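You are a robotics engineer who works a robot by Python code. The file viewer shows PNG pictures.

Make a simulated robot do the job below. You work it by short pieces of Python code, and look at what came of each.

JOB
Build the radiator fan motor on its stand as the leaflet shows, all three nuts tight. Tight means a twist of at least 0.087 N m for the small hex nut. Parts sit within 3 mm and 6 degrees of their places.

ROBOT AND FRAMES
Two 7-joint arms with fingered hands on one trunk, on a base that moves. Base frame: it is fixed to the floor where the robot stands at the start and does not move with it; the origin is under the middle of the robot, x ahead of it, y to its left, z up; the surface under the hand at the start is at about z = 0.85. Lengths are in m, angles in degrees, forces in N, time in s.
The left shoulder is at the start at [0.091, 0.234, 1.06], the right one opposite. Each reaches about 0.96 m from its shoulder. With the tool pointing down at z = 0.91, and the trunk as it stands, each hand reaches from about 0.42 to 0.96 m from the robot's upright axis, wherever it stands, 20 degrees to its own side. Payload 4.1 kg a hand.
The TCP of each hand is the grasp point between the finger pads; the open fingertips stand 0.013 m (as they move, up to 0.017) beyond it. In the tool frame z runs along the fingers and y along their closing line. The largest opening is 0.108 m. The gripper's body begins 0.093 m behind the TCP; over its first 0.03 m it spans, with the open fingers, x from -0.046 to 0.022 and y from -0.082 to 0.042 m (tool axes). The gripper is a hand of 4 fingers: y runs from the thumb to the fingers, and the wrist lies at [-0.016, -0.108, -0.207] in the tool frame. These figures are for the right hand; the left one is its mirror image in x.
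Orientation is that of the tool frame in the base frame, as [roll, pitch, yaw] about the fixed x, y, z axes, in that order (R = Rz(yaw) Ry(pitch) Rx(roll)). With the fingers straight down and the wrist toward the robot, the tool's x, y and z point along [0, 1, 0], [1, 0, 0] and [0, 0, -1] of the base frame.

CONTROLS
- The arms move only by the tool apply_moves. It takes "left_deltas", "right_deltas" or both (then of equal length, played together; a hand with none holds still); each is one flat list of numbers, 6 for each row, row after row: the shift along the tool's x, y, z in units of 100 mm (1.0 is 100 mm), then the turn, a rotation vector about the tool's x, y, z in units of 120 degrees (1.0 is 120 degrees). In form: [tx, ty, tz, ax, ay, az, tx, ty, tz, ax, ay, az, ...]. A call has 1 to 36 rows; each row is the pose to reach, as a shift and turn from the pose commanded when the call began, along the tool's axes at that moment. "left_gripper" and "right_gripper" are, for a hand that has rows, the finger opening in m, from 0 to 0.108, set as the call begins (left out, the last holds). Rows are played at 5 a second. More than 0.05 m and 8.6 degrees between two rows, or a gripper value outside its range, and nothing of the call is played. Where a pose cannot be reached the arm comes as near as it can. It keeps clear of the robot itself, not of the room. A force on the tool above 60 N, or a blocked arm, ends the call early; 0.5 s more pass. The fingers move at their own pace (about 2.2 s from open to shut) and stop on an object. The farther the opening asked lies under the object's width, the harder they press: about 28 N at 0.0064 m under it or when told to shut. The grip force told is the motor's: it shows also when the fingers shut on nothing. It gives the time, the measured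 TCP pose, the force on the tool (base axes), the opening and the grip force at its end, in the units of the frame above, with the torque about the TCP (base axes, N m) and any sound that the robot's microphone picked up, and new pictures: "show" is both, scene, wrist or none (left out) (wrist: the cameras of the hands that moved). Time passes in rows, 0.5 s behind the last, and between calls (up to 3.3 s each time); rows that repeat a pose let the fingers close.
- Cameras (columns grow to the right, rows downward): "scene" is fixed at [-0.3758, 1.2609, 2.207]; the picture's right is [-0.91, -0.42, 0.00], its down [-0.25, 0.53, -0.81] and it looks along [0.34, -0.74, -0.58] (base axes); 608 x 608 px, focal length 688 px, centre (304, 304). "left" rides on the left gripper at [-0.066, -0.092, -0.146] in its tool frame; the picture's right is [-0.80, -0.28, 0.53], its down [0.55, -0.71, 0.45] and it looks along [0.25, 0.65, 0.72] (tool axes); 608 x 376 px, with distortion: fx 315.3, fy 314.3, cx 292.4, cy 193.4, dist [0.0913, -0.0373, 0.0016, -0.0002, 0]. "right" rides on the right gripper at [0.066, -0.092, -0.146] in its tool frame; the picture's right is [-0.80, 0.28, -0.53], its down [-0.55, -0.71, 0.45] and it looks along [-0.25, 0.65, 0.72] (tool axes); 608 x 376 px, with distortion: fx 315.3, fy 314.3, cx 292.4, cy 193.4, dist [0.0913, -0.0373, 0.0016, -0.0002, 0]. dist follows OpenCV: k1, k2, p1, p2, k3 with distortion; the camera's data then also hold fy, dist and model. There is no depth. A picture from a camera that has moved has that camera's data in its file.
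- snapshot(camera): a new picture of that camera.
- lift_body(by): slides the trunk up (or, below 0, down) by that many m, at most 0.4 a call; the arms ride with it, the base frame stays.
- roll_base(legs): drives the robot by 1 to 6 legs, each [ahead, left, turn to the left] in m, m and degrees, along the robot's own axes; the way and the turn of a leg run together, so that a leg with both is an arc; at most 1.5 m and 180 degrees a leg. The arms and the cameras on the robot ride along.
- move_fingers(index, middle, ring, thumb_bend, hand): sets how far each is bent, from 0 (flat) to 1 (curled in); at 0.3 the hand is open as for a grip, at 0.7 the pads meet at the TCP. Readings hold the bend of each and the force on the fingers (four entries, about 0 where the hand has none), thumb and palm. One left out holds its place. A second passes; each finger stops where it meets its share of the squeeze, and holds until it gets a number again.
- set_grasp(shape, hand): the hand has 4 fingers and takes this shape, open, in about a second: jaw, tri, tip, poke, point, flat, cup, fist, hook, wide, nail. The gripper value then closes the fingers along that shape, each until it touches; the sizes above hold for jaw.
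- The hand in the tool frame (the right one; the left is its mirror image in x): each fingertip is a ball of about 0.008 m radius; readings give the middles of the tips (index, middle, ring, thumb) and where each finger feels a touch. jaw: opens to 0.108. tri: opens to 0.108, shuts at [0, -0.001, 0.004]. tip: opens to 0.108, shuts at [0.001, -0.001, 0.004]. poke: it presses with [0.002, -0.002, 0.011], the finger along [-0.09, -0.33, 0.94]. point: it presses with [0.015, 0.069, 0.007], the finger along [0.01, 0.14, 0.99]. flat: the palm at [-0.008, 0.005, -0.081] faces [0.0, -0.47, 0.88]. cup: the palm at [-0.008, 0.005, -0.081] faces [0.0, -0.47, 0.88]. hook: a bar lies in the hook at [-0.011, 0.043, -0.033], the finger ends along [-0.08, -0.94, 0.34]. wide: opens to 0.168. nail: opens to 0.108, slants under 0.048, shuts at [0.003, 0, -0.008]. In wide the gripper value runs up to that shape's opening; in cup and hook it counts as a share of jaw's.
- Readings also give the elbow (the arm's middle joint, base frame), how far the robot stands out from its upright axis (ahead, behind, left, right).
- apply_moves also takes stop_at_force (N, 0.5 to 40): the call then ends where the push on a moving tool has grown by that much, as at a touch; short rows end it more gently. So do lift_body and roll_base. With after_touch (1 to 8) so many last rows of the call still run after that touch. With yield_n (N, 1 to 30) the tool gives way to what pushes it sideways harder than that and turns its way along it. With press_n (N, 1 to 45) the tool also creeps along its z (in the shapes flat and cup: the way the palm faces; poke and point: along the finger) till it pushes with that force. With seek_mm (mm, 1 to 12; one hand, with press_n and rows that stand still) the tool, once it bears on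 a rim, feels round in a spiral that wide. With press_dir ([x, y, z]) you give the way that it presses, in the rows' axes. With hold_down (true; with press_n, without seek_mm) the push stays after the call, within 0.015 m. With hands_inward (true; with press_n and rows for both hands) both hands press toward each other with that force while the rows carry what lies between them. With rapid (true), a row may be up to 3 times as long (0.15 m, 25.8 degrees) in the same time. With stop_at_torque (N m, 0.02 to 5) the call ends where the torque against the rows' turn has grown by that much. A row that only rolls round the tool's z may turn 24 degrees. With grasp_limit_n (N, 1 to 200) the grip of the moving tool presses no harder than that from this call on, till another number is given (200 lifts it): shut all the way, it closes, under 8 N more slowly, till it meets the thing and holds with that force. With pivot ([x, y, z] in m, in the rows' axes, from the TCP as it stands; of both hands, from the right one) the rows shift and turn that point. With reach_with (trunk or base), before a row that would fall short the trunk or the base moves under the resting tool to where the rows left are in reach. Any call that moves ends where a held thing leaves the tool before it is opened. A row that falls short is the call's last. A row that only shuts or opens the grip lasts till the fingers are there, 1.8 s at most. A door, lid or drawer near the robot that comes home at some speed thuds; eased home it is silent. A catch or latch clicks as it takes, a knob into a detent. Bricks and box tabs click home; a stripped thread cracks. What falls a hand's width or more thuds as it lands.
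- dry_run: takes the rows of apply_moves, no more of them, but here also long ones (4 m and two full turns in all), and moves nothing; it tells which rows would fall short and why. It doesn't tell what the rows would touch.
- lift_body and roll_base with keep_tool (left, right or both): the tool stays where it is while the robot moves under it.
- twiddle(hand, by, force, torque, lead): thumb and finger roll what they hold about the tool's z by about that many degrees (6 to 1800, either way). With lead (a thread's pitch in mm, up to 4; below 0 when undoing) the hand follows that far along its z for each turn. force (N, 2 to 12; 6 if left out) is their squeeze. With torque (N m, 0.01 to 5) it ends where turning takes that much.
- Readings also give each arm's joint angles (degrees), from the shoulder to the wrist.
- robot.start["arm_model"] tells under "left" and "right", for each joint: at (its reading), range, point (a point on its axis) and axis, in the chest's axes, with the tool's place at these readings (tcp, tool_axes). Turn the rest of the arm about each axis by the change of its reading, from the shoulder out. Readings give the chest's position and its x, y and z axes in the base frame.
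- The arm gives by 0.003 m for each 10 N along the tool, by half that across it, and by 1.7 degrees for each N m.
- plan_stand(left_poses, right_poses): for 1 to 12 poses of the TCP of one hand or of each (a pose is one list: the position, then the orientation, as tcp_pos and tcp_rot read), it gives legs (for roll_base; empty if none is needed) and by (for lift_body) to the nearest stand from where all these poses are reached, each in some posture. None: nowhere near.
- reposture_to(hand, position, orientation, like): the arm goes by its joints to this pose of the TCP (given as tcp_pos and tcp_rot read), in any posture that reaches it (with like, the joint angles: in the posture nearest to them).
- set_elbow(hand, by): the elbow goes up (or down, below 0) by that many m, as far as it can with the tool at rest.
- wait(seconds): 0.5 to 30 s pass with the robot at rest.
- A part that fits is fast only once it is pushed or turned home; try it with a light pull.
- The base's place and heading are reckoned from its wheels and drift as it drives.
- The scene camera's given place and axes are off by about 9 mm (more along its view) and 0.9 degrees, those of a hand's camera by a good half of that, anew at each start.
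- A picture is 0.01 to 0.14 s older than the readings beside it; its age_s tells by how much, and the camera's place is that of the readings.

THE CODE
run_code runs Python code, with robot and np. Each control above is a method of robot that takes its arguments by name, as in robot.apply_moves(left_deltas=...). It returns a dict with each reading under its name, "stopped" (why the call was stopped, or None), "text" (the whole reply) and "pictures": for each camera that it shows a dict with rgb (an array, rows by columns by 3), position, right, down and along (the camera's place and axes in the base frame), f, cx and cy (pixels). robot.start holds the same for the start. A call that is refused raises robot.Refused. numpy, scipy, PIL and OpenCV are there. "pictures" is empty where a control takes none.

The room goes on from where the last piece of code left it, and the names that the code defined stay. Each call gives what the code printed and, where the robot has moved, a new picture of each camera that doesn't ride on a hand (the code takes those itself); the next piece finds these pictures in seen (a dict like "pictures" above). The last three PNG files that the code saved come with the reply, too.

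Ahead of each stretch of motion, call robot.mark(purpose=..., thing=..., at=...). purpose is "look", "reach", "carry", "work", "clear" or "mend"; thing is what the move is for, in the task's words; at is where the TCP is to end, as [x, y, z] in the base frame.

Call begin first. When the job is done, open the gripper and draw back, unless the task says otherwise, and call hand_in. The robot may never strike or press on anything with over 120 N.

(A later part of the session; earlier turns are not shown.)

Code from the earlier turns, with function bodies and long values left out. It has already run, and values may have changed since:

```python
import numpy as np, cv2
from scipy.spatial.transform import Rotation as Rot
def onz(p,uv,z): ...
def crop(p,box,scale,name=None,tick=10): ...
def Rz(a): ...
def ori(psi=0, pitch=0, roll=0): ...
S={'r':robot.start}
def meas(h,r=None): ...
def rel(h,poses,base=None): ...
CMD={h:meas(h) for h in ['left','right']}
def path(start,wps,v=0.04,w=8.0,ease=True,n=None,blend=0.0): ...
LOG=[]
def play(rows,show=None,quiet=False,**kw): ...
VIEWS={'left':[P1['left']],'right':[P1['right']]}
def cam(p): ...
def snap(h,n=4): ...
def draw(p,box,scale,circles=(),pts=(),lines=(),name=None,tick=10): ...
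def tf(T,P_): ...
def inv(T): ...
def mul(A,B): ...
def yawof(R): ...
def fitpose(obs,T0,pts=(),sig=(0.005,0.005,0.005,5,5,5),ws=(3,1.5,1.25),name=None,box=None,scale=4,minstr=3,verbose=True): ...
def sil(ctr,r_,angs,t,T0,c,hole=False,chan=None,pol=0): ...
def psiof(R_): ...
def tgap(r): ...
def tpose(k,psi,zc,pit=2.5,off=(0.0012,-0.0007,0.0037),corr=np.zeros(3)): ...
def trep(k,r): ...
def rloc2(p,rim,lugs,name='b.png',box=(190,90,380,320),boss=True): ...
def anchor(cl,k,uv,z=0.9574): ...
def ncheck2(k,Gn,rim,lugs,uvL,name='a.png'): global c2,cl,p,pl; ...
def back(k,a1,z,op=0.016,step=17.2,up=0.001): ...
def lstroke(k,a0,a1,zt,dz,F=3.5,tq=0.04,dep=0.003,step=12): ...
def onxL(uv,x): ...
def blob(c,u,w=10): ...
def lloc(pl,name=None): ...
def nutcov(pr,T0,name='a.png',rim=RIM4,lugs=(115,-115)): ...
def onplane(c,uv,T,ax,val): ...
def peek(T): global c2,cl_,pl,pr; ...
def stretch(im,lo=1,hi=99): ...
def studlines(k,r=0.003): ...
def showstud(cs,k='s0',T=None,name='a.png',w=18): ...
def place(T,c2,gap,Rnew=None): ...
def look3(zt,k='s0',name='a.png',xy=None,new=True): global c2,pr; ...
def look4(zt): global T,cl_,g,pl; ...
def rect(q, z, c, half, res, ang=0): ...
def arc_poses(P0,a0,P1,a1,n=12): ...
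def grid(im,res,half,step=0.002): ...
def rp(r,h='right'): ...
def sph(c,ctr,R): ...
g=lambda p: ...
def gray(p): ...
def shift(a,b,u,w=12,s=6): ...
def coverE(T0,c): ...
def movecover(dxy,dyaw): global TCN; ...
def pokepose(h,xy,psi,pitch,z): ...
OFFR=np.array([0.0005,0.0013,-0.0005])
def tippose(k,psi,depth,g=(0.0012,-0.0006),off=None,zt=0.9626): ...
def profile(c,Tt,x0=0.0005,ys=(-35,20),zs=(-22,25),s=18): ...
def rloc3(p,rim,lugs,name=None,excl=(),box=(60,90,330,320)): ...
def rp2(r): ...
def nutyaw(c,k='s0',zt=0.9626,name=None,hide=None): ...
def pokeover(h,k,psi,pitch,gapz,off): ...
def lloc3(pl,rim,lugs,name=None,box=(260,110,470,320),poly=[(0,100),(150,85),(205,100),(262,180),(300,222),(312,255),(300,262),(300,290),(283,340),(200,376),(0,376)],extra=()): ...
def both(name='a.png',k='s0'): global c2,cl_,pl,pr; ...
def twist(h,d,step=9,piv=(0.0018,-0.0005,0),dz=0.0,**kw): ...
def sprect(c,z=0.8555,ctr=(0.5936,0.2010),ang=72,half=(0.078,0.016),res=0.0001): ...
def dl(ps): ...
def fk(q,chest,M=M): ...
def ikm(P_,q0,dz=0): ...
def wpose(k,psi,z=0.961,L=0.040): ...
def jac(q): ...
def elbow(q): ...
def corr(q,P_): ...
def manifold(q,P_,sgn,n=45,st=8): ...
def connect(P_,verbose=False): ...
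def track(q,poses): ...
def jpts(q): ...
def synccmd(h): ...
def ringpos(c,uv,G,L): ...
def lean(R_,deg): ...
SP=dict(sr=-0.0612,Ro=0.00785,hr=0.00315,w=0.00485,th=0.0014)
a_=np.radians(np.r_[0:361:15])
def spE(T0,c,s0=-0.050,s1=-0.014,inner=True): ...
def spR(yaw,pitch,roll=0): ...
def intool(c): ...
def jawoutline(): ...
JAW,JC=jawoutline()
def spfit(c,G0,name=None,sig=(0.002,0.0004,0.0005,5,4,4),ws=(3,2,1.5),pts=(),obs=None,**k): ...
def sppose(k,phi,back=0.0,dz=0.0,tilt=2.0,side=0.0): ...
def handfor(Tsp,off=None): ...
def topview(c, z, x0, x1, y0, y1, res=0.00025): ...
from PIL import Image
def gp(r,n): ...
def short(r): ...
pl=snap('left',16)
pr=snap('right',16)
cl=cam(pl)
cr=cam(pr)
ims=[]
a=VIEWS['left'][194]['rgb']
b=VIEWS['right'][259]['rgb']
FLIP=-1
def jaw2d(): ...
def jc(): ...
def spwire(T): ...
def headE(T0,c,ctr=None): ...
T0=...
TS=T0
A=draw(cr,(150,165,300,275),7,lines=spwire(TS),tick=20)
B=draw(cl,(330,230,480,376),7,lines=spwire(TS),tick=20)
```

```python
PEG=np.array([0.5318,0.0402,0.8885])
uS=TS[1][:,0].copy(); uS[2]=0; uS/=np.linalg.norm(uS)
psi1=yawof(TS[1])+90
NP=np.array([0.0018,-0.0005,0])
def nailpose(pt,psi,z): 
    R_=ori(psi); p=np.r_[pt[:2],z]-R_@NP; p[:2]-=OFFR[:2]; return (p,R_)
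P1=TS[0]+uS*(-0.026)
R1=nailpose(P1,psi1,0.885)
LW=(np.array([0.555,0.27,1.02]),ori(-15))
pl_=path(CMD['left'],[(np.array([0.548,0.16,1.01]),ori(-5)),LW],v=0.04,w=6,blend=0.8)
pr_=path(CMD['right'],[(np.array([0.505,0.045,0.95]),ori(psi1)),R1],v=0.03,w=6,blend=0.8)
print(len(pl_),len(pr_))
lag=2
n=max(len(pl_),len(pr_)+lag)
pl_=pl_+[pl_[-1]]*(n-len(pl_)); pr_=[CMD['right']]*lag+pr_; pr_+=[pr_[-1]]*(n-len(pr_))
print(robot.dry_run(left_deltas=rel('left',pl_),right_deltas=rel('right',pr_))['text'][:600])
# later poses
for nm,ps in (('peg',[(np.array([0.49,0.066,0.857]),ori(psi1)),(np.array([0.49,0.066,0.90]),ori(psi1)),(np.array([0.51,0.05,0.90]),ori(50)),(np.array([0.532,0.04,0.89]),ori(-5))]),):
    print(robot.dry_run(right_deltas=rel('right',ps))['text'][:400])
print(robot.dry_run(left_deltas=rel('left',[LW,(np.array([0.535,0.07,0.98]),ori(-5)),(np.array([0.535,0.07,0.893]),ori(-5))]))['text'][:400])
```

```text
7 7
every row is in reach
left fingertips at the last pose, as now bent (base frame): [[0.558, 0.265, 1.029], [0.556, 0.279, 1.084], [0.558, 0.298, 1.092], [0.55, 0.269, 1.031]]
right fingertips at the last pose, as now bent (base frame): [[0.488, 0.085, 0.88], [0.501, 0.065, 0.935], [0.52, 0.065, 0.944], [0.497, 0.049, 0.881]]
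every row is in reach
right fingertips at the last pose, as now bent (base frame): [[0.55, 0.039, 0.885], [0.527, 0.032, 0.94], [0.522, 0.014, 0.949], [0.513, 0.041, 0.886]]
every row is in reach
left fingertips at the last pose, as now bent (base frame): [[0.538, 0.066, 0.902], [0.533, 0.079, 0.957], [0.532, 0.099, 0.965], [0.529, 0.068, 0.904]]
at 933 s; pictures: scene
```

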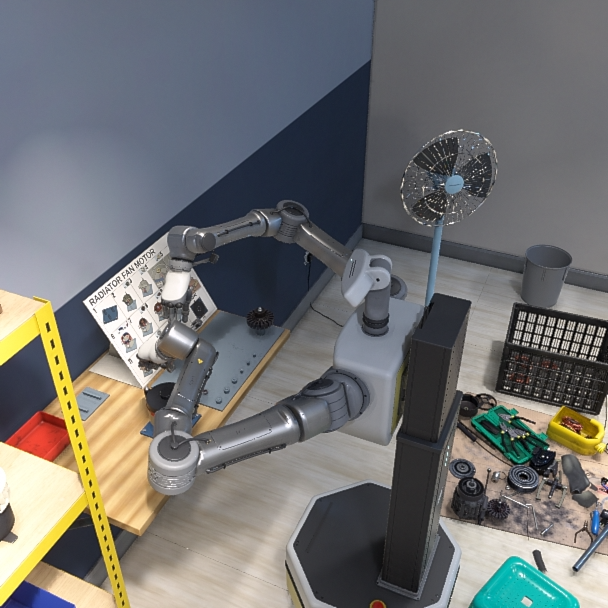

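```python
robot.mark(purpose='mend',thing='spanner',at=[float(v) for v in R1[0]])
r=robot.set_grasp(shape='nail',hand='right'); S['r']=r; LOG.append(r)
pl_=path(CMD['left'],[(np.array([0.548,0.16,1.01]),ori(-5)),LW],v=0.03,w=6,blend=0.8)
pr_=path(CMD['right'],[(np.array([0.502,0.05,0.95]),ori(psi1)),R1],n=10,v=0.03,w=6,blend=0.8)
lag=1
n=max(len(pl_),len(pr_)+lag)
pl_=pl_+[pl_[-1]]*(n-len(pl_)); pr_=[CMD['right']]*lag+pr_; pr_+=[pr_[-1]]*(n-len(pr_))
r=play({'left':pl_,'right':pr_},right_gripper=0.021,quiet=True); rp(r); rp(r,'left')
pr=snap('right',8); cr=cam(pr)
T1=fitpose([(cr,spE(TS,cr,-0.052,-0.036))],TS,sig=(0.003,0.003,0.0001,0.3,0.5,0.5),ws=(4,2,1.5),minstr=3)
Image.fromarray(draw(cr,(0,60,608,376),3,lines=spwire(T1),circles=[(*PEG,0.014)],tick=50)).save('a.png')
print('shaft in tool',(tf(inv(cr['T']),tf(T1,[-0.026,0,0]))[0]*1000).round(1))
```

```text
CMD reset to measured
  CMD reset to measured
t 934.2 stop stopped in row 1 (left hand): the held thing left the tool; the commanded pose is now the measured one p [ 0.5599 -0.0164  1.0185] psi 99.7 F [0.9, 0.6, -0.7] T [0.05, -0.01, 0.0] open 0.0824 gf 0.1 ff [0.0, 0.0, 0.0, 0.0, 0.0, 0.1] 
   touch None tips [[0.0004, 0.0474, 0.0049], [-0.0046, -0.0446, 0.003]] gap 92.0
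t 934.2 stop stopped in row 1 (left hand): the held thing left the tool; the commanded pose is now the measured one p [0.5389 0.1209 0.9675] psi -1.4 F [-0.3, -0.7, 0.1] T [-0.03, -0.06, 0.0] open 0.0001 gf 20.1 ff [0.0, 0.0, 0.0, 0.0, 0.0, 0.0] 
   touch None tips [[-0.0043, 0.0042, -0.0076], [-0.0029, -0.0054, -0.0091]] gap 9.6
pose [0.5158 0.0725 0.8595] yaw 13.39 zaxis [0.44 0.34] n 66 med px 0.21 sd [0.14 0.45 0.1 ] [0.3  0.46 0.41]
shaft in tool [ 54.3  93.5 160.2]
at 935 s; pictures: scene, a.png
```

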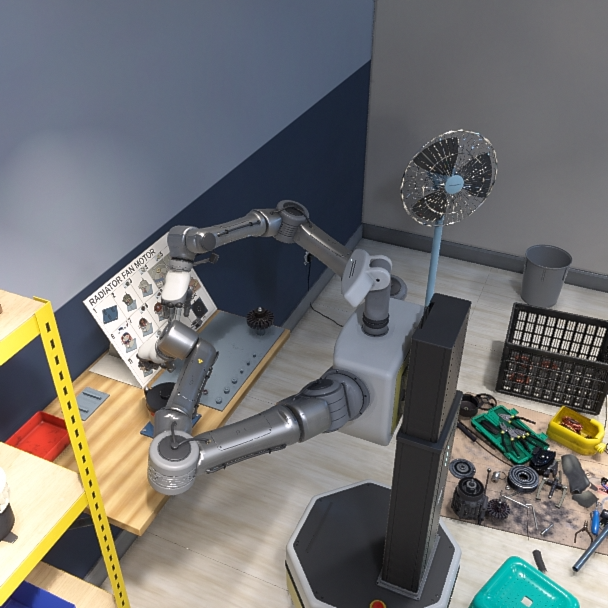

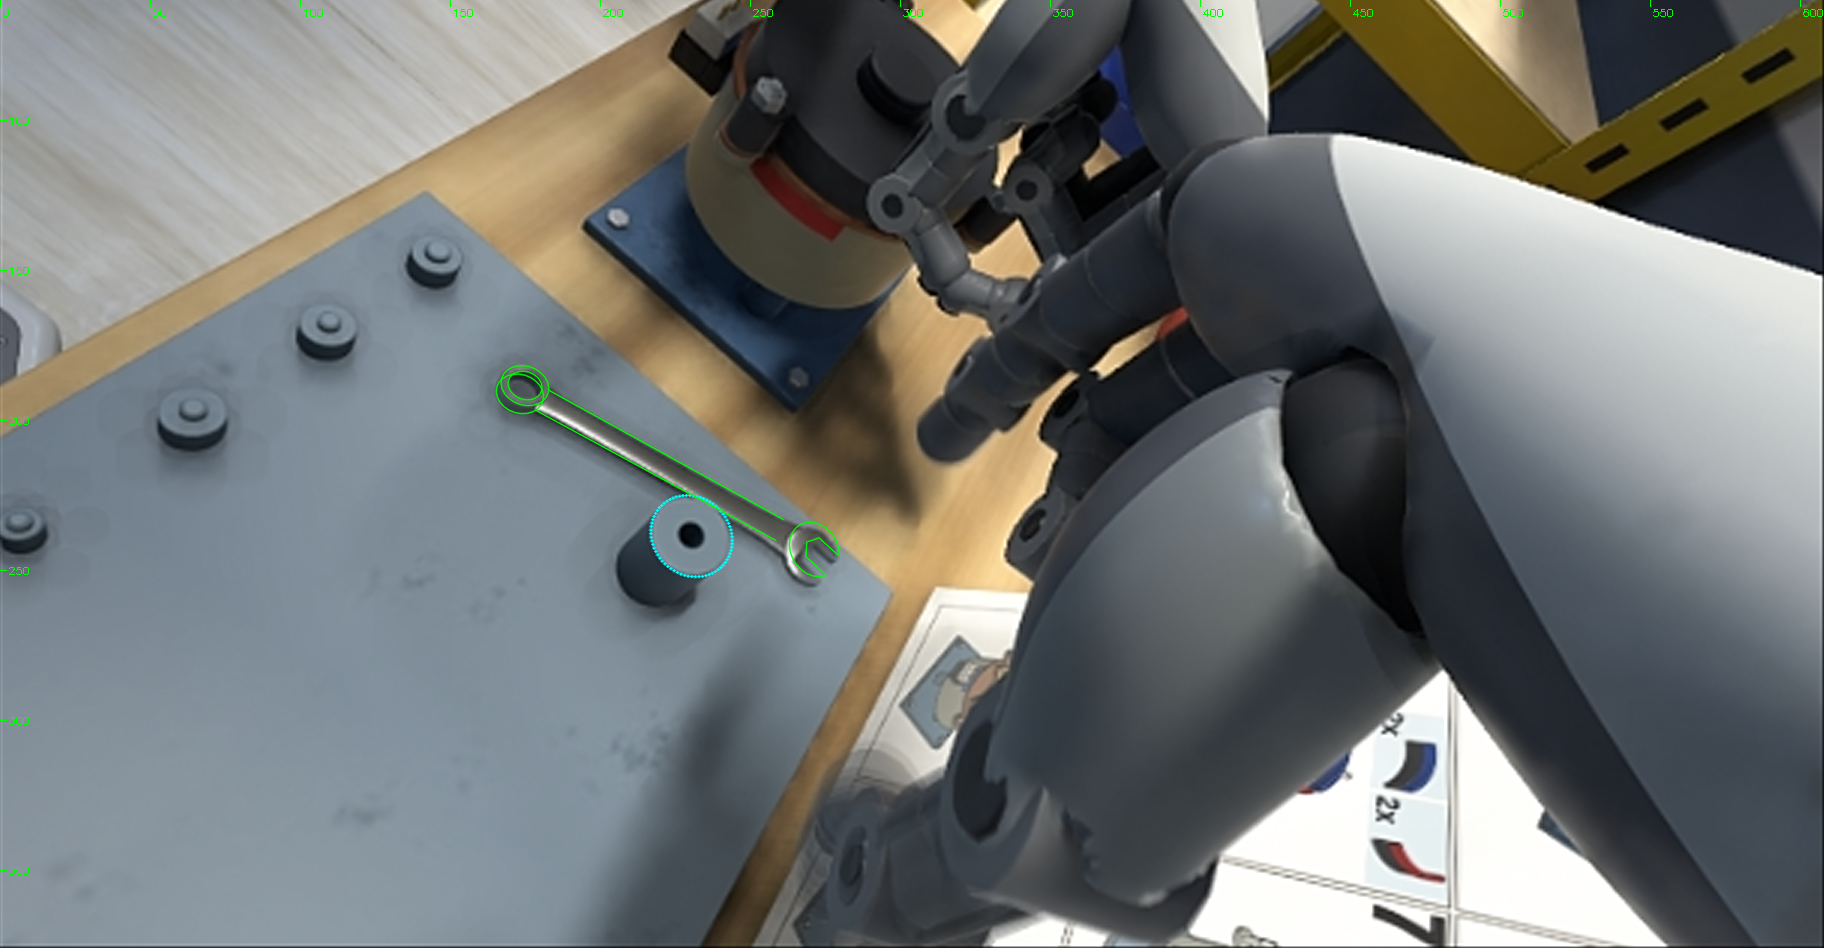

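```python
pl_=path(CMD['left'],[(np.array([0.548,0.16,1.01]),ori(-5)),LW],v=0.03,w=6,blend=0.8)
pr_=path(CMD['right'],[(np.array([0.502,0.05,0.95]),ori(psi1)),R1],n=9,v=0.03,w=6,blend=0.8)
lag=1
n=max(len(pl_),len(pr_)+lag)
pl_=pl_+[pl_[-1]]*(n-len(pl_)); pr_=[CMD['right']]*lag+pr_; pr_+=[pr_[-1]]*(n-len(pr_))
r=play({'left':pl_,'right':pr_},right_gripper=0.021,left_gripper=0.03,quiet=True); rp(r); rp(r,'left')
pr=snap('right',8); cr=cam(pr)
T1=fitpose([(cr,spE(TS,cr,-0.052,-0.036))],TS,sig=(0.003,0.003,0.0001,0.3,0.5,0.5),ws=(4,2,1.5),minstr=3)
Image.fromarray(draw(cr,(0,60,608,376),3,lines=spwire(T1),circles=[(*PEG,0.014)],tick=50)).save('a.png')
print('shaft in tool',(tf(inv(cr['T']),tf(T1,[-0.026,0,0]))[0]*1000).round(1))
```

```text
t 937.8 stop None p [0.492  0.0656 0.8864] psi 102.7 F [0.0, 0.3, -0.3] T [0.03, -0.02, -0.04] open 0.0202 gf 0.1 ff [0.1, 0.0, 0.0, 0.1, 0.0, 0.1] 
   touch None tips [[0.0025, 0.018, -0.0072], [-0.0001, -0.0191, -0.0092]] gap 37.1
t 937.8 stop None p [0.5563 0.271  1.0217] psi -14.9 F [0.6, -0.5, 0.4] T [-0.06, 0.02, 0.01] open 0.0314 gf 0.1 ff [0.1, 0.1, 0.0, 0.0, 0.0, 0.0] 
   touch None tips [[-0.0013, 0.0227, -0.0077], [0.0, -0.0243, -0.0086]] gap 47.0
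pose [0.5162 0.0718 0.8595] yaw 12.83 zaxis [1.42 0.46] n 77 med px 0.23 sd [0.11 0.32 0.1 ] [0.29 0.38 0.32]
shaft in tool [ 1.9  0.6 25.5]
at 938 s; pictures: scene, a.png
```

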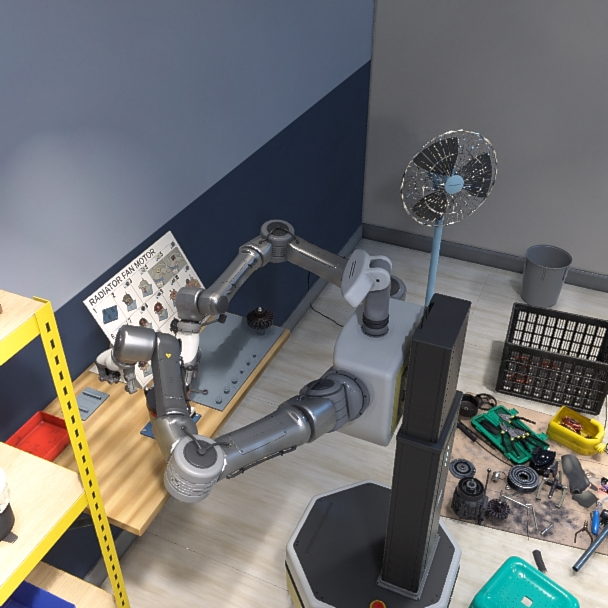

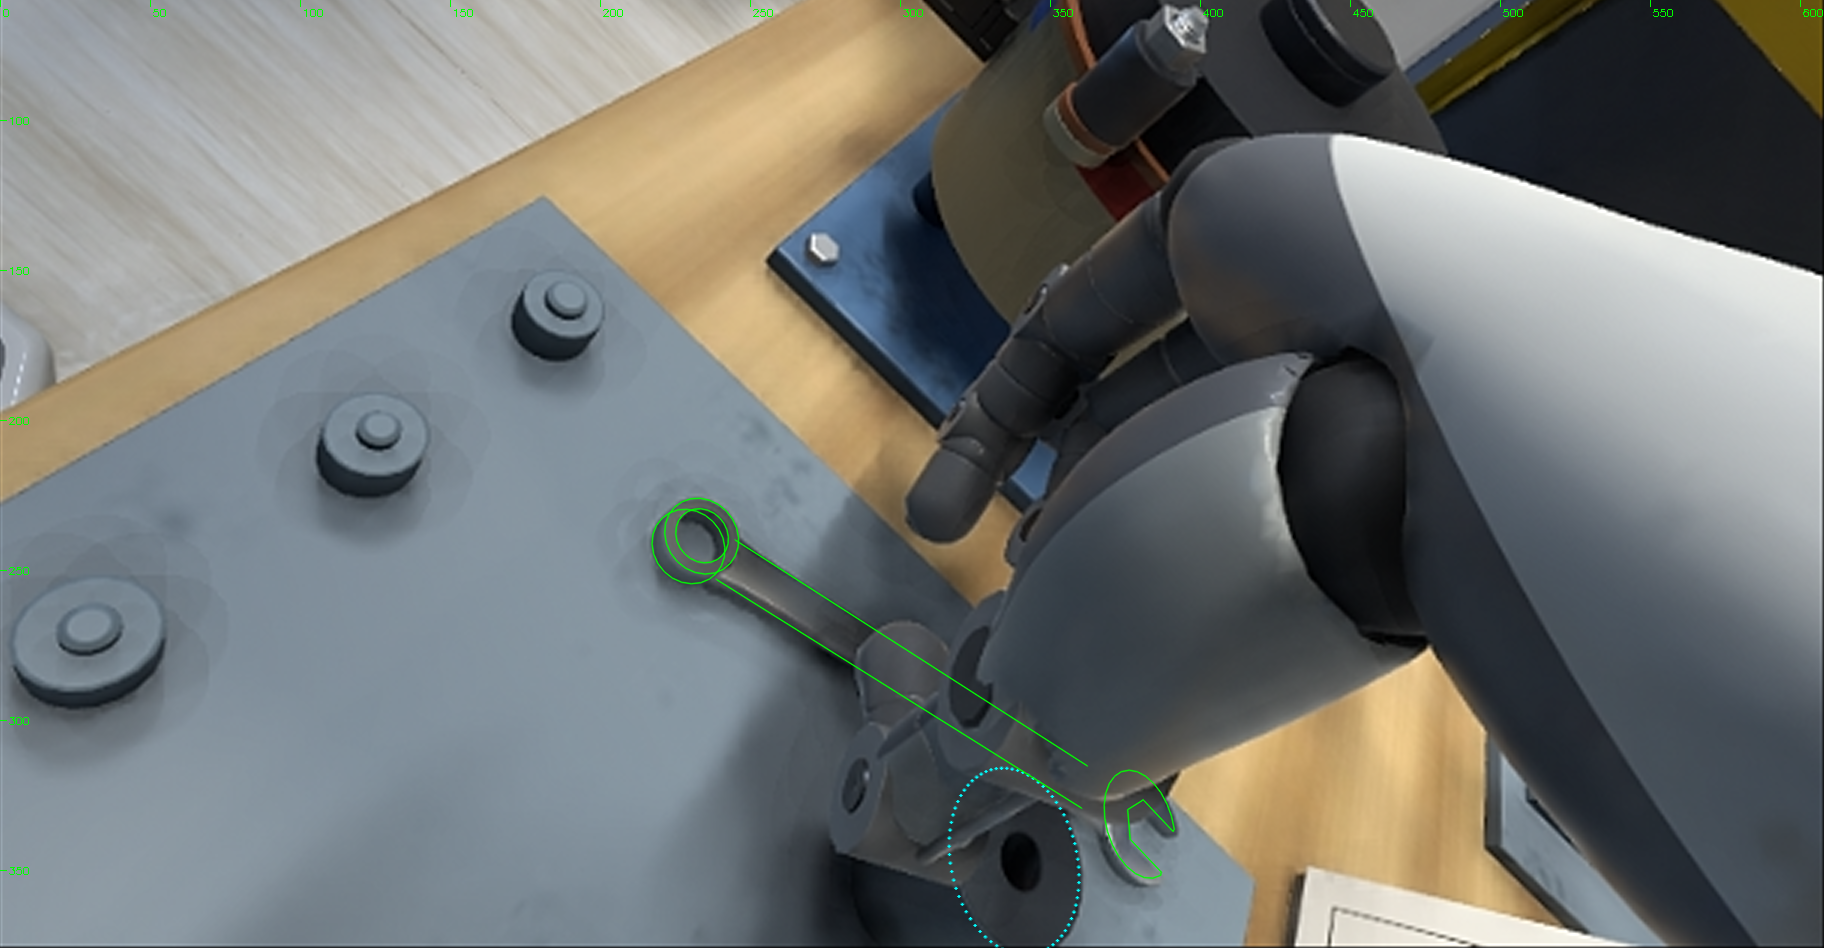

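```python
P1=tf(T1,[-0.026,0,0])[0]
Rr=CMD['right'][1]
d=Rr[:,1]*0.0010
G1=(np.r_[(meas('right',S['r'])[0]+d)[:2],0.8575],Rr)
r=play({'right':path(CMD['right'],[G1],v=0.007,w=5)},quiet=True,stop_at_force=4); rp(r)
assert r['right_tcp_pos'][2]<0.861
r=play({'right':[CMD['right']]*2},quiet=True,press_n=3); rp(r); synccmd('right')
r=play({'right':[CMD['right']]*5},quiet=True,press_n=3,right_gripper=0.0,grasp_limit_n=5); rp(r); synccmd('right')
pr=snap('right',6); cr=cam(pr)
T2=fitpose([(cr,spE(T1,cr,-0.052,-0.040))],T1,sig=(0.003,0.003,0.0005,1,2,3),ws=(4,2,1.5),minstr=3)
Image.fromarray(draw(cr,(180,160,420,376),5,lines=spwire(T2),tick=50)).save('a.png')
print('shaft in tool',(tf(inv(cr['T']),tf(T2,[-0.026,0,0]))[0]*1000).round(1))
```

```text
t 939.5 stop None p [0.4917 0.0665 0.8571] psi 102.7 F [0.5, 0.1, -0.2] T [-0.06, 0.02, 0.01] open 0.0204 gf 0.0 ff [0.1, 0.0, 0.1, 0.0, 0.0, 0.0] 
   touch None tips [[0.0025, 0.018, -0.0072], [-0.0001, -0.0191, -0.0092]] gap 37.1
  CMD reset to measured
t 940.5 stop None p [0.4911 0.067  0.857 ] psi 102.8 F [-1.3, 0.8, 3.6] T [0.05, 0.07, -0.01] open 0.0209 gf 0.1 ff [3.5, 0.0, 0.0, 0.0, 0.0, 0.0] 
   touch [[0.0059, 0.0153, 0.0008], None, None, None] tips [[0.0021, 0.0182, -0.0081], [-0.0001, -0.0191, -0.0092]] gap 37.3
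  CMD corrected by [ 0.5 -0.2 -2. ]
  CMD reset to measured
t 942.0 stop None p [0.491  0.0666 0.8572] psi 102.7 F [0.4, 1.4, 2.3] T [-0.03, 0.01, -0.01] open 0.006 gf 5.0 ff [5.3, 0.0, 0.0, 0.1, 5.4, 0.0] 
   touch [[0.0033, 0.0082, -0.0026], None, None, [-0.0002, -0.0046, -0.0031]] tips [[0.0033, 0.0111, -0.008], [0.0023, -0.01, -0.0096]] gap 21.1
  CMD corrected by [ 0.6  0.4 -1.5]
pose [0.5149 0.0717 0.8597] yaw 13.58 zaxis [2.98 1.84] n 79 med px 0.26 sd [0.22 0.48 0.46] [0.67 0.61 0.61]
shaft in tool [ 2.3 -0.5 -4.2]
at 942 s; pictures: scene, a.png
```

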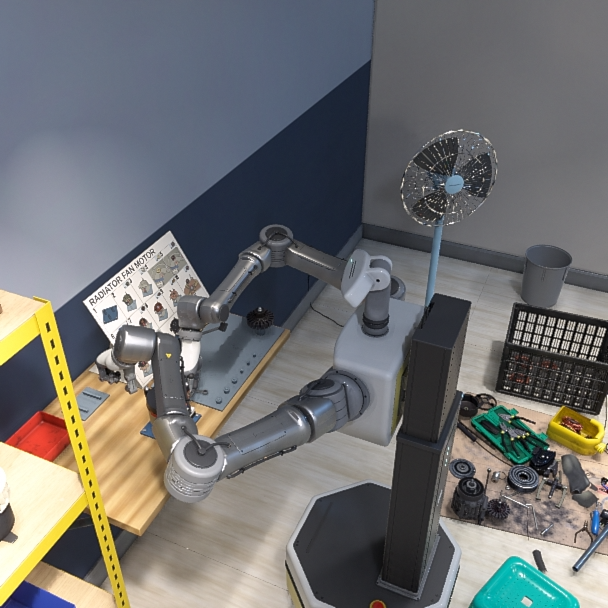

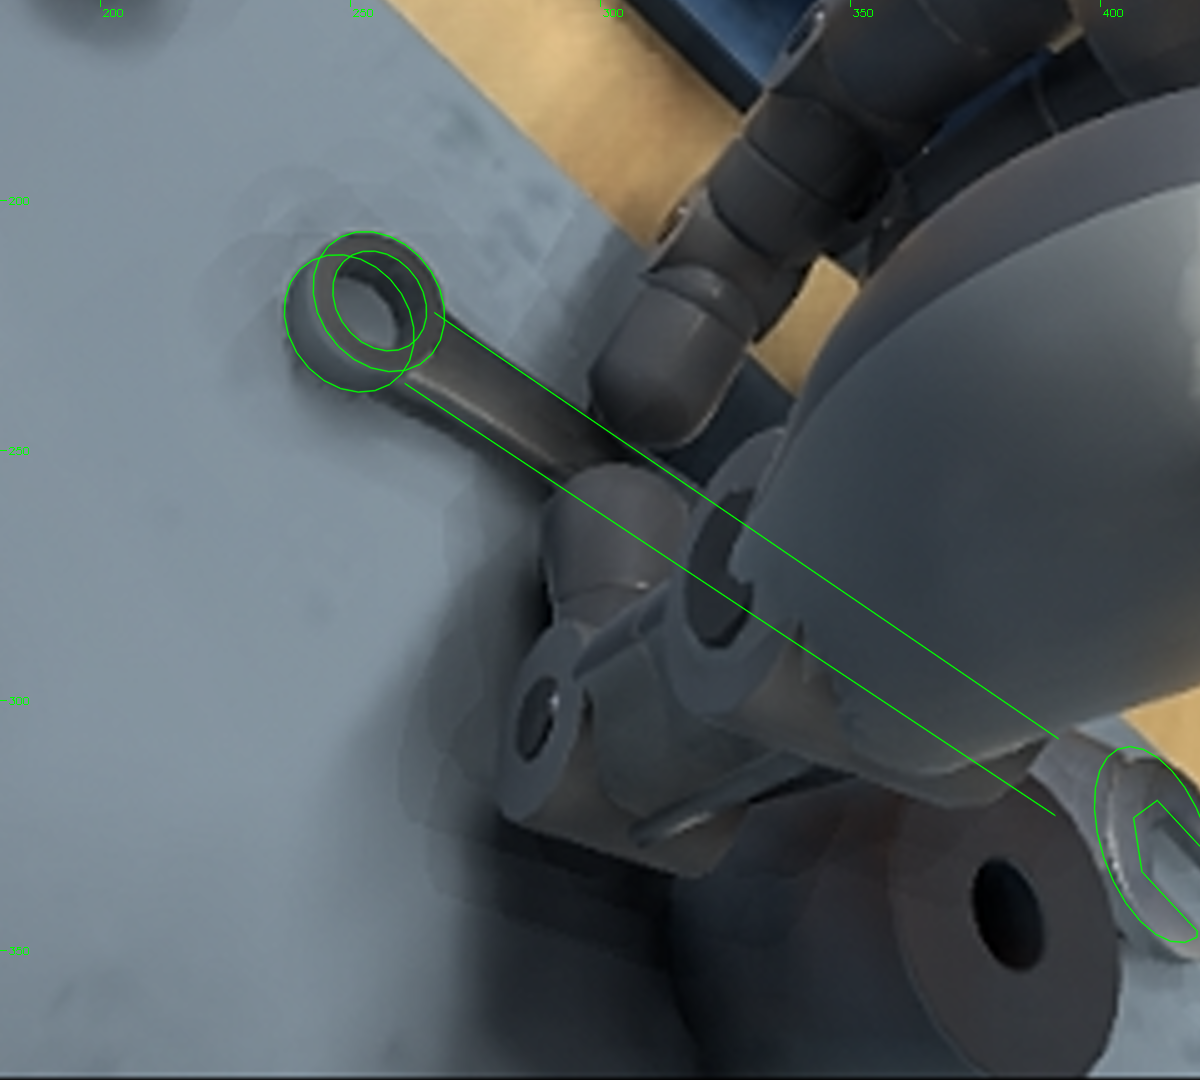

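```python
pm,Rr=meas('right',S['r']); Rr=CMD['right'][1]
p0=np.r_[pm[:2],0.8572]
e=p0-uS*0.028
ps=path(CMD['right'],[(p0+[0,0,0.0035]-uS*0.003,Rr),(e+[0,0,0.0035]+uS*0.003,Rr),(e+[0,0,0.0005],Rr)],v=0.008,w=5,blend=0.4)
r=play({'right':ps},quiet=True); rp(r)
ps=[CMD['right']]*2+path(CMD['right'],[(e+[0,0,0.002]+uS*0.003,Rr),(p0+[0,0,0.001],Rr)],v=0.010,w=5,blend=0.4)
r=play({'right':ps},quiet=True,right_gripper=0.021); rp(r)
pr=snap('right',6); cr=cam(pr)
Tg=(T1[0]-uS*0.029,Rz(13))
T2=fitpose([(cr,spE(Tg,cr,-0.052,-0.014))],Tg,sig=(0.003,0.003,0.0002,0.5,0.5,4),ws=(5,3,2,1.5),minstr=3)
Image.fromarray(draw(cr,(180,160,420,376),5,lines=spwire(T2),tick=50)).save('a.png')
print('origin in tool',(tf(inv(cr['T']),T2[0])[0]*1000).round(1))
```

```text
t 943.5 stop None p [0.4641 0.0603 0.8577] psi 102.7 F [0.2, 1.0, 0.0] T [0.01, 0.03, 0.01] open 0.0053 gf 5.4 ff [9.7, 0.1, 0.1, 0.1, 6.1, 0.0] 
   touch [[0.0008, 0.0069, -0.0026], None, None, [0.0007, -0.0048, -0.0029]] tips [[0.0033, 0.0111, -0.008], [0.0023, -0.01, -0.0096]] gap 21.1
t 946.2 stop None p [0.4911 0.0666 0.8578] psi 102.8 F [-0.3, 0.1, 0.0] T [-0.02, 0.01, 0.02] open 0.021 gf 0.1 ff [0.1, 0.1, 0.0, 0.0, 0.0, 0.0] 
   touch None tips [[0.0019, 0.018, -0.0078], [0.0014, -0.0188, -0.0095]] gap 36.8
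pose [0.4883 0.0652 0.8597] yaw 13.04 zaxis [1.08 0.16] n 106 med px 0.28 sd [0.07 0.16 0.19] [0.43 0.36 0.28]
origin in tool [ 3.7 -0.4 -1.5]
at 946 s; pictures: scene, a.png
```

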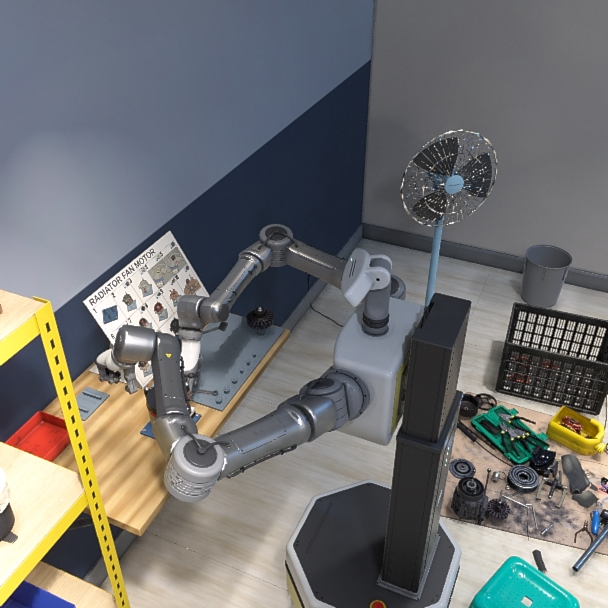

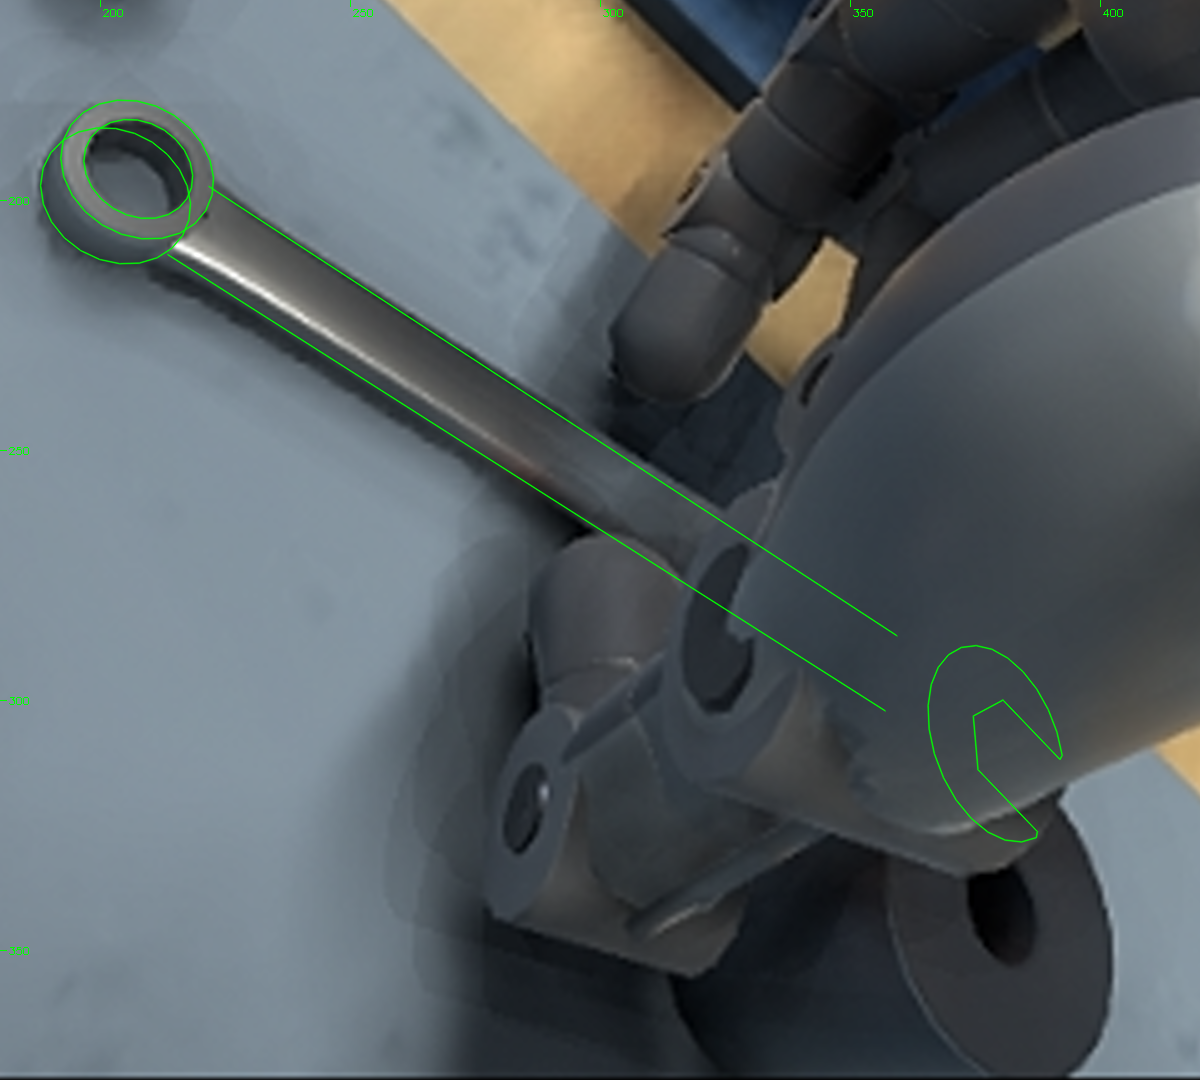

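```python
CMD['right']=(CMD['right'][0]+[0,0,-0.0012],CMD['right'][1]); 
CMD['right']=(CMD['right'][0]+[0,0,0.0012],CMD['right'][1])
r=play({'right':[(CMD['right'][0]+[0,0,-0.0012],CMD['right'][1])]*2},quiet=True,press_n=3); rp(r); synccmd('right')
r=play({'right':[CMD['right']]*5},quiet=True,press_n=3,right_gripper=0.0,grasp_limit_n=5); rp(r); synccmd('right')
assert r['right_opening']>0.002
pm=meas('right',r)[0]
r=play({'right':path(CMD['right'],[(np.r_[pm[:2],0.877],CMD['right'][1])],v=0.008,w=5)},quiet=True); rp(r)
def spfitT(c,G0,sig=(0.003,0.0005,0.001,5,10,6),s0=-0.052,s1=-0.014,ws=(5,3,2,1.5),prior_=None,head=False,ring=True):
    ct=intool(c); G=G0
    for it in range(2):
        E=spE(G,ct,s0,s1)
        if not ring: E=E[-2:]
        if head: E+=headE(G,ct)
        G=fitpose([(ct,E)],(np.r_[G[0][0],(prior_ if prior_ is not None else G0[0][1:])],G[1]),sig=sig,ws=ws if it==0 else (2,1.5),minstr=3,verbose=(it==1))
    return G,ct
pr=snap('right',6); cr=cam(pr)
Image.fromarray(crop(cr,(140,120,440,376),4,None,50)).save('a.png')
```

```text
CMD reset to measured
t 947.0 stop None p [0.4912 0.0667 0.8563] psi 102.8 F [-0.9, 0.9, 3.6] T [0.03, 0.05, -0.02] open 0.0212 gf 0.1 ff [4.1, 0.0, 0.0, 0.0, 0.0, 0.1] 
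   touch [[0.0055, 0.0151, 0.0001], None, None, None] tips [[0.0019, 0.018, -0.0078], [0.0014, -0.0188, -0.0095]] gap 36.8
  CMD corrected by [-0.2  0.2 -1.7]
  CMD reset to measured
t 949.0 stop None p [0.4912 0.066  0.858 ] psi 102.7 F [0.6, 0.7, 1.9] T [0.02, 0.03, -0.05] open 0.0034 gf 4.6 ff [6.5, 0.0, 0.0, 0.0, 5.2, 0.0] 
   touch [[0.0021, 0.0073, -0.0017], None, None, [-0.0016, -0.0045, -0.0009]] tips [[0.0032, 0.0109, -0.007], [0.0014, -0.0096, -0.008]] gap 20.5
  CMD corrected by [-0.3  0.6 -2. ]
t 950.1 stop None p [0.4902 0.065  0.8771] psi 102.8 F [-0.6, -0.2, 0.1] T [0.02, 0.0, 0.01] open 0.0025 gf 4.1 ff [5.2, 0.0, 0.1, 0.0, 3.9, 0.0] 
   touch [[0.0007, 0.007, -0.0006], None, None, [-0.0008, -0.0041, -0.0009]] tips [[0.0032, 0.0109, -0.007], [0.002, -0.0085, -0.0073]] gap 19.4
at 950 s; pictures: scene, a.png
```

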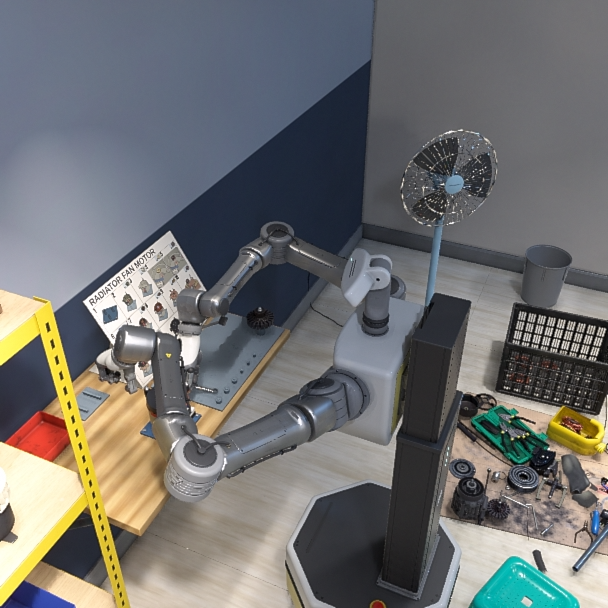

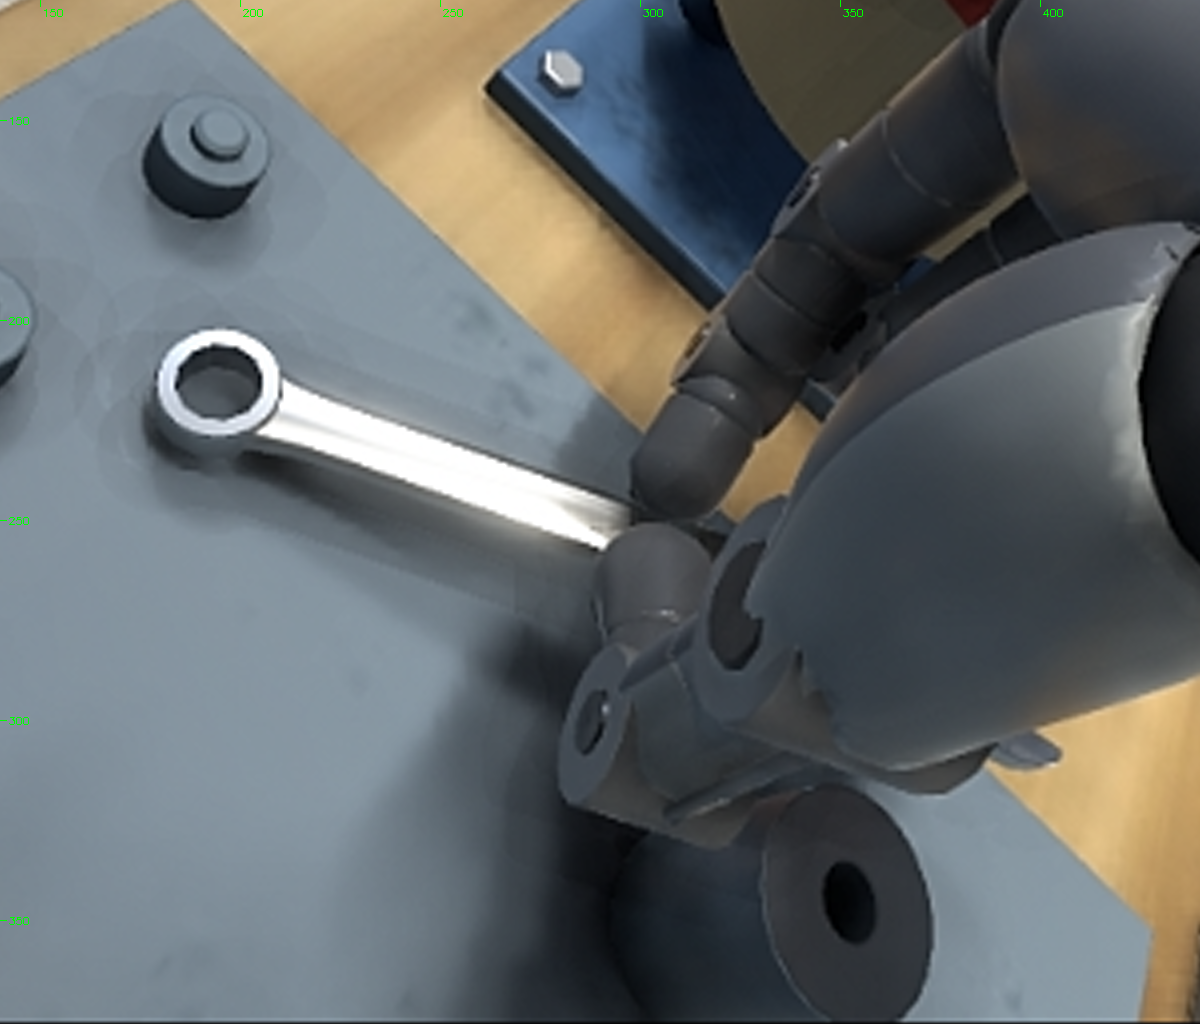

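```python
ct=intool(cr)
def Rsp(yaw,pitch,roll=0):  # in tool frame, model z up = -tool z ; yaw 180: jaw at -x ; pitch>0 jaw end rises
    return np.diag([1,-1,-1.])@Rz(-yaw)@Rot.from_euler('y',-pitch,degrees=True).as_matrix()@Rot.from_euler('x',roll,degrees=True).as_matrix()
def sprep(G):
    e=G[1][:,0]; yaw=np.degrees(np.arctan2(e[1],e[0]))%360; pit=np.degrees(np.arcsin(-e[2])); 
    R0_=Rsp(yaw,pit); M=R0_.T@G[1]; roll=np.degrees(np.arctan2(M[2,1],M[1,1]))
    print('  in tool: origin',(G[0]*1000).round(1),'yaw %.1f pitch %.1f roll %.1f'%(yaw,pit,roll),'jaw',(tf(G,jc())[0]*1000).round(1)); return yaw,pit,roll
G0=(np.array([0.003,-0.0002,-0.0008]),Rsp(180,14))
G=fitpose([],G0,pts=[(ct,[SP['sr'],0,SP['hr']],(194.8,215.3))],sig=(0.003,0.0005,0.0005,1,15,4)); sprep(G)
G,ct=spfitT(cr,G,sig=(0.002,0.0005,0.0007,8,6,6),ws=(2,1.5)); sprep(G)
Image.fromarray(draw(ct,(160,180,420,340),5,lines=spwire(G),tick=50)).save('a.png')
W=mul(cr['T'],G); print('ring',tf(W,[SP['sr'],0,0]),'jaw',tf(W,jc()))
```

```text
pose [ 0.0047 -0.0002 -0.0008] yaw 177.93 zaxis [19.11 -0.55] n 2 med px 0.01 sd [1.42 0.5  0.5 ] [1.   5.83 3.19]
  in tool: origin [ 4.7 -0.2 -0.8] yaw 177.9 pitch 19.5 roll -0.1 jaw [-53.9   0.2 -21.5]
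pose [ 0.0036 -0.0001 -0.0006] yaw 174.64 zaxis [13.38 -0.99] n 103 med px 0.25 sd [0.11 0.3  0.53] [0.91 0.64 0.36]
  in tool: origin [ 3.6 -0.1 -0.6] yaw 174.6 pitch 13.5 roll -0.3 jaw [-56.6   3.9 -15.1]
ring [[0.43086834 0.0455803  0.8633479 ]] jaw [[0.54519993 0.0813636  0.89256474]]
at 950 s; pictures: a.png
```

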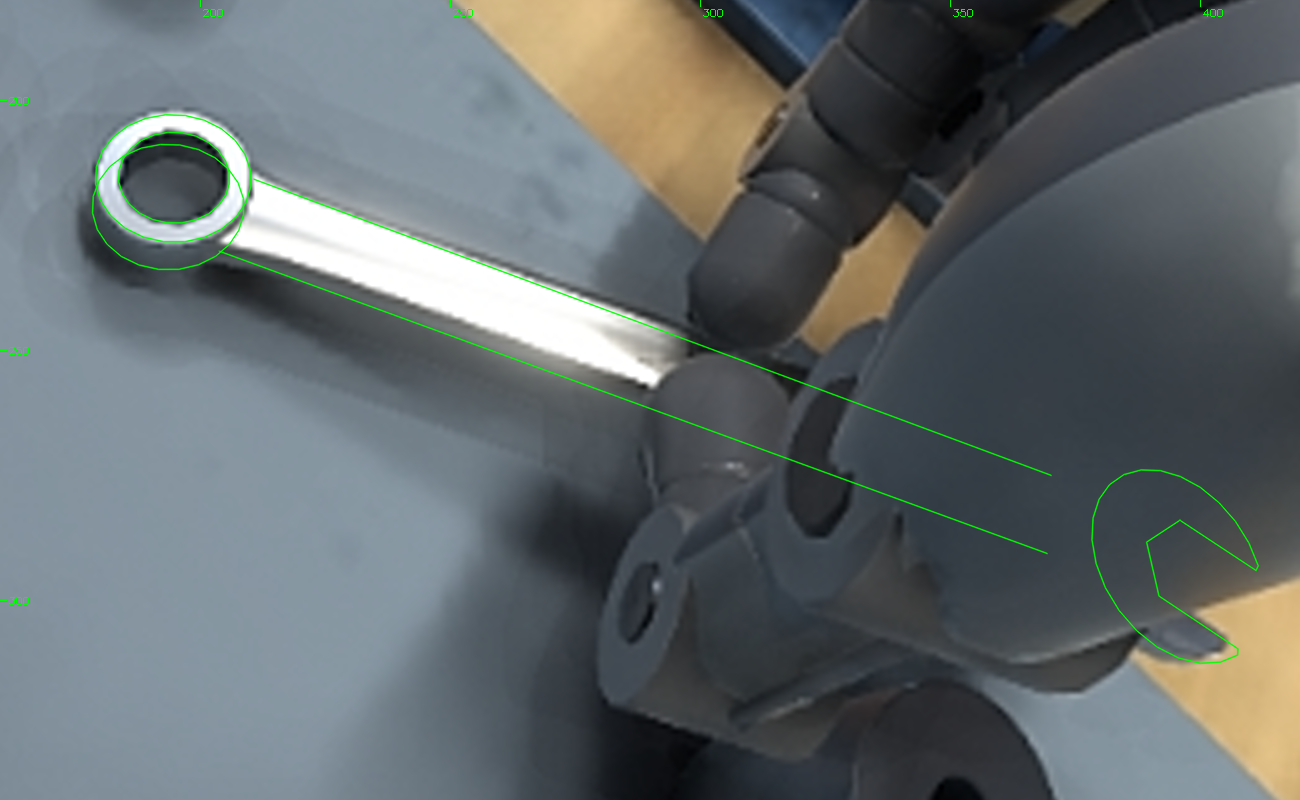

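```python
GR=G
def handR(Tsp): 
    H_=mul(Tsp,inv(GR)); return (H_[0]-OFFR,H_[1])
def spat(pt,yaw,z,s=0.002):
    R_=Rz(yaw); return (np.r_[pt[:2],z]-R_@np.array([s,0,0]),R_)
y0=yawof(W[1]); print(y0)
w1=handR(spat(W[0]+[0.002,-0.001,0],y0-3,0.898)); w2=handR(spat([0.505,0.055],y0-35,0.903)); w3=handR(spat(PEG,-88,0.900)); w4=handR(spat(PEG,-95,0.896))
ps=path(CMD['right'],[w1,w2,w3,w4],v=0.008,w=6.5,blend=0.8)
print(len(ps)); print(robot.dry_run(right_deltas=rel('right',ps))['text'][:300])
for P_ in ps:
    Ts=mul((P_[0]+OFFR,P_[1]),GR); pts=tf(Ts,np.c_[np.arange(-0.068,0.071,0.004),np.zeros(35),np.zeros(35)])
    d=np.linalg.norm(pts[:,:2]-PEG[:2],axis=1); near=d<0.028
    print(P_[0].round(3),'%.0f'%psiof(P_[1]),'minz near peg',(pts[near,2].min().round(4) if near.any() else None),'ring',pts[0].round(3))
```

```text
18.19204114074935
21
every row is in reach
right fingertips at the last pose, as now bent (base frame): [[0.542, 0.037, 0.903], [0.525, 0.015, 0.953], [0.52, -0.003, 0.957], [0.522, 0.039, 0.904]]
[0.491 0.065 0.881] 102 minz near peg None ring [0.424 0.046 0.869]
[0.491 0.064 0.889] 101 minz near peg None ring [0.423 0.045 0.883]
[0.491 0.062 0.895] 100 minz near peg None ring [0.423 0.045 0.896]
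[0.493 0.06  0.898] 94 minz near peg 0.8989 ring [0.423 0.05  0.899]
[0.496 0.059 0.899] 88 minz near peg 0.8999 ring [0.425 0.056 0.9  ]
[0.499 0.057 0.9  ] 81 minz near peg 0.9009 ring [0.428 0.063 0.901]
[0.502 0.055 0.901] 75 minz near peg 0.9019 ring [0.432 0.069 0.902]
[0.505 0.053 0.902] 69 minz near peg 0.9026 ring [0.437 0.075 0.903]
[0.508 0.052 0.902] 62 minz near peg 0.9028 ring [0.442 0.081 0.903]
[0.51  0.05  0.902] 56 minz near peg 0.9025 ring [0.448 0.086 0.902]
[0.512 0.049 0.901] 49 minz near peg 0.9022 ring [0.454 0.092 0.902]
[0.514 0.048 0.901] 43 minz near peg 0.902 ring [0.462 0.096 0.902]
[0.517 0.046 0.901] 37 minz near peg 0.9017 ring [0.469 0.101 0.902]
[0.519 0.045 0.901] 30 minz near peg 0.9014 ring [0.478 0.104 0.901]
[0.521 0.044 0.9  ] 24 minz near peg 0.9012 ring [0.487 0.107 0.901]
[0.524 0.042 0.9  ] 18 minz near peg 0.9009 ring [0.496 0.109 0.901]
[0.526 0.041 0.9  ] 11 minz near peg 0.9006 ring [0.506 0.11  0.901]
[0.528 0.039 0.899] 5 minz near peg 0.9004 ring [0.516 0.111 0.9  ]
[0.53  0.038 0.899] -1 minz near peg 0.8998 ring [0.526 0.111 0.9  ]
[0.531 0.038 0.897] -8 minz near peg 0.8976 ring [0.534 0.11  0.898]
[0.531 0.038 0.895] -10 minz near peg 0.896 ring [0.538 0.11  0.896]
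at 950 s; pictures: scene
```

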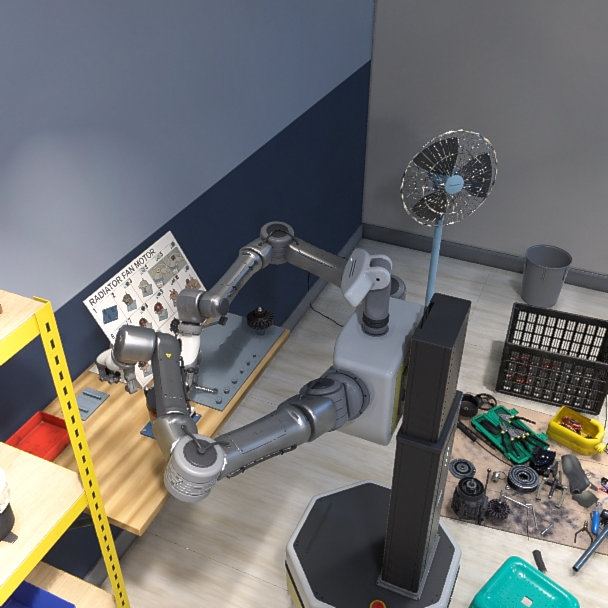

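```python
robot.mark(purpose='carry',thing='spanner',at=[float(v) for v in w4[0]])
r=play({'right':ps},quiet=True); rp(r)
pr=snap('right',6); cr=cam(pr); pl=snap('left',4); cl=cam(pl)
G2,ct=spfitT(cr,GR,sig=(0.002,0.0005,0.0007,8,6,6),ws=(3,2,1.5)); sprep(G2)
W=mul(cr['T'],G2); print('origin',W[0],'yaw',yawof(W[1]),'ring',tf(W,[SP['sr'],0,0]),'jaw',tf(W,jc()))
Image.fromarray(draw(cr,(160,150,440,376),5,lines=spwire(W),circles=[(*PEG,0.014),(PEG[0],PEG[1],0.8565,0.014)],tick=50)).save('a.png')
Image.fromarray(draw(cl,(0,0,608,376),2,lines=spwire(W),tick=50)).save('b.png')
```

```text
t 954.8 stop None p [0.5321 0.0367 0.8965] psi -10.3 F [0.4, 0.1, 0.0] T [0.02, -0.05, 0.02] open 0.0041 gf 5.0 ff [6.6, 0.0, 0.1, 0.0, 4.0, 0.0] 
   touch [[0.0012, 0.0076, -0.001], None, None, [-0.002, -0.0033, -0.0015]] tips [[0.003, 0.0103, -0.0059], [0.0019, -0.0093, -0.01]] gap 19.6
pose [ 0.0059  0.0006 -0.001 ] yaw 174.42 zaxis [21.48 -5.68] n 69 med px 0.40 sd [0.27 0.32 0.55] [1.24 0.84 0.44]
  in tool: origin [ 5.9  0.6 -1. ] yaw 174.4 pitch 22.6 roll 3.6 jaw [-51.4   4.5 -24.7]
origin [0.53318158 0.04231478 0.89828053] yaw -94.77883936139843 ring [[0.53821731 0.10255049 0.88870242]] jaw [[ 0.52638068 -0.01868505  0.90787575]]
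at 955 s; pictures: scene, a.png, b.png
```

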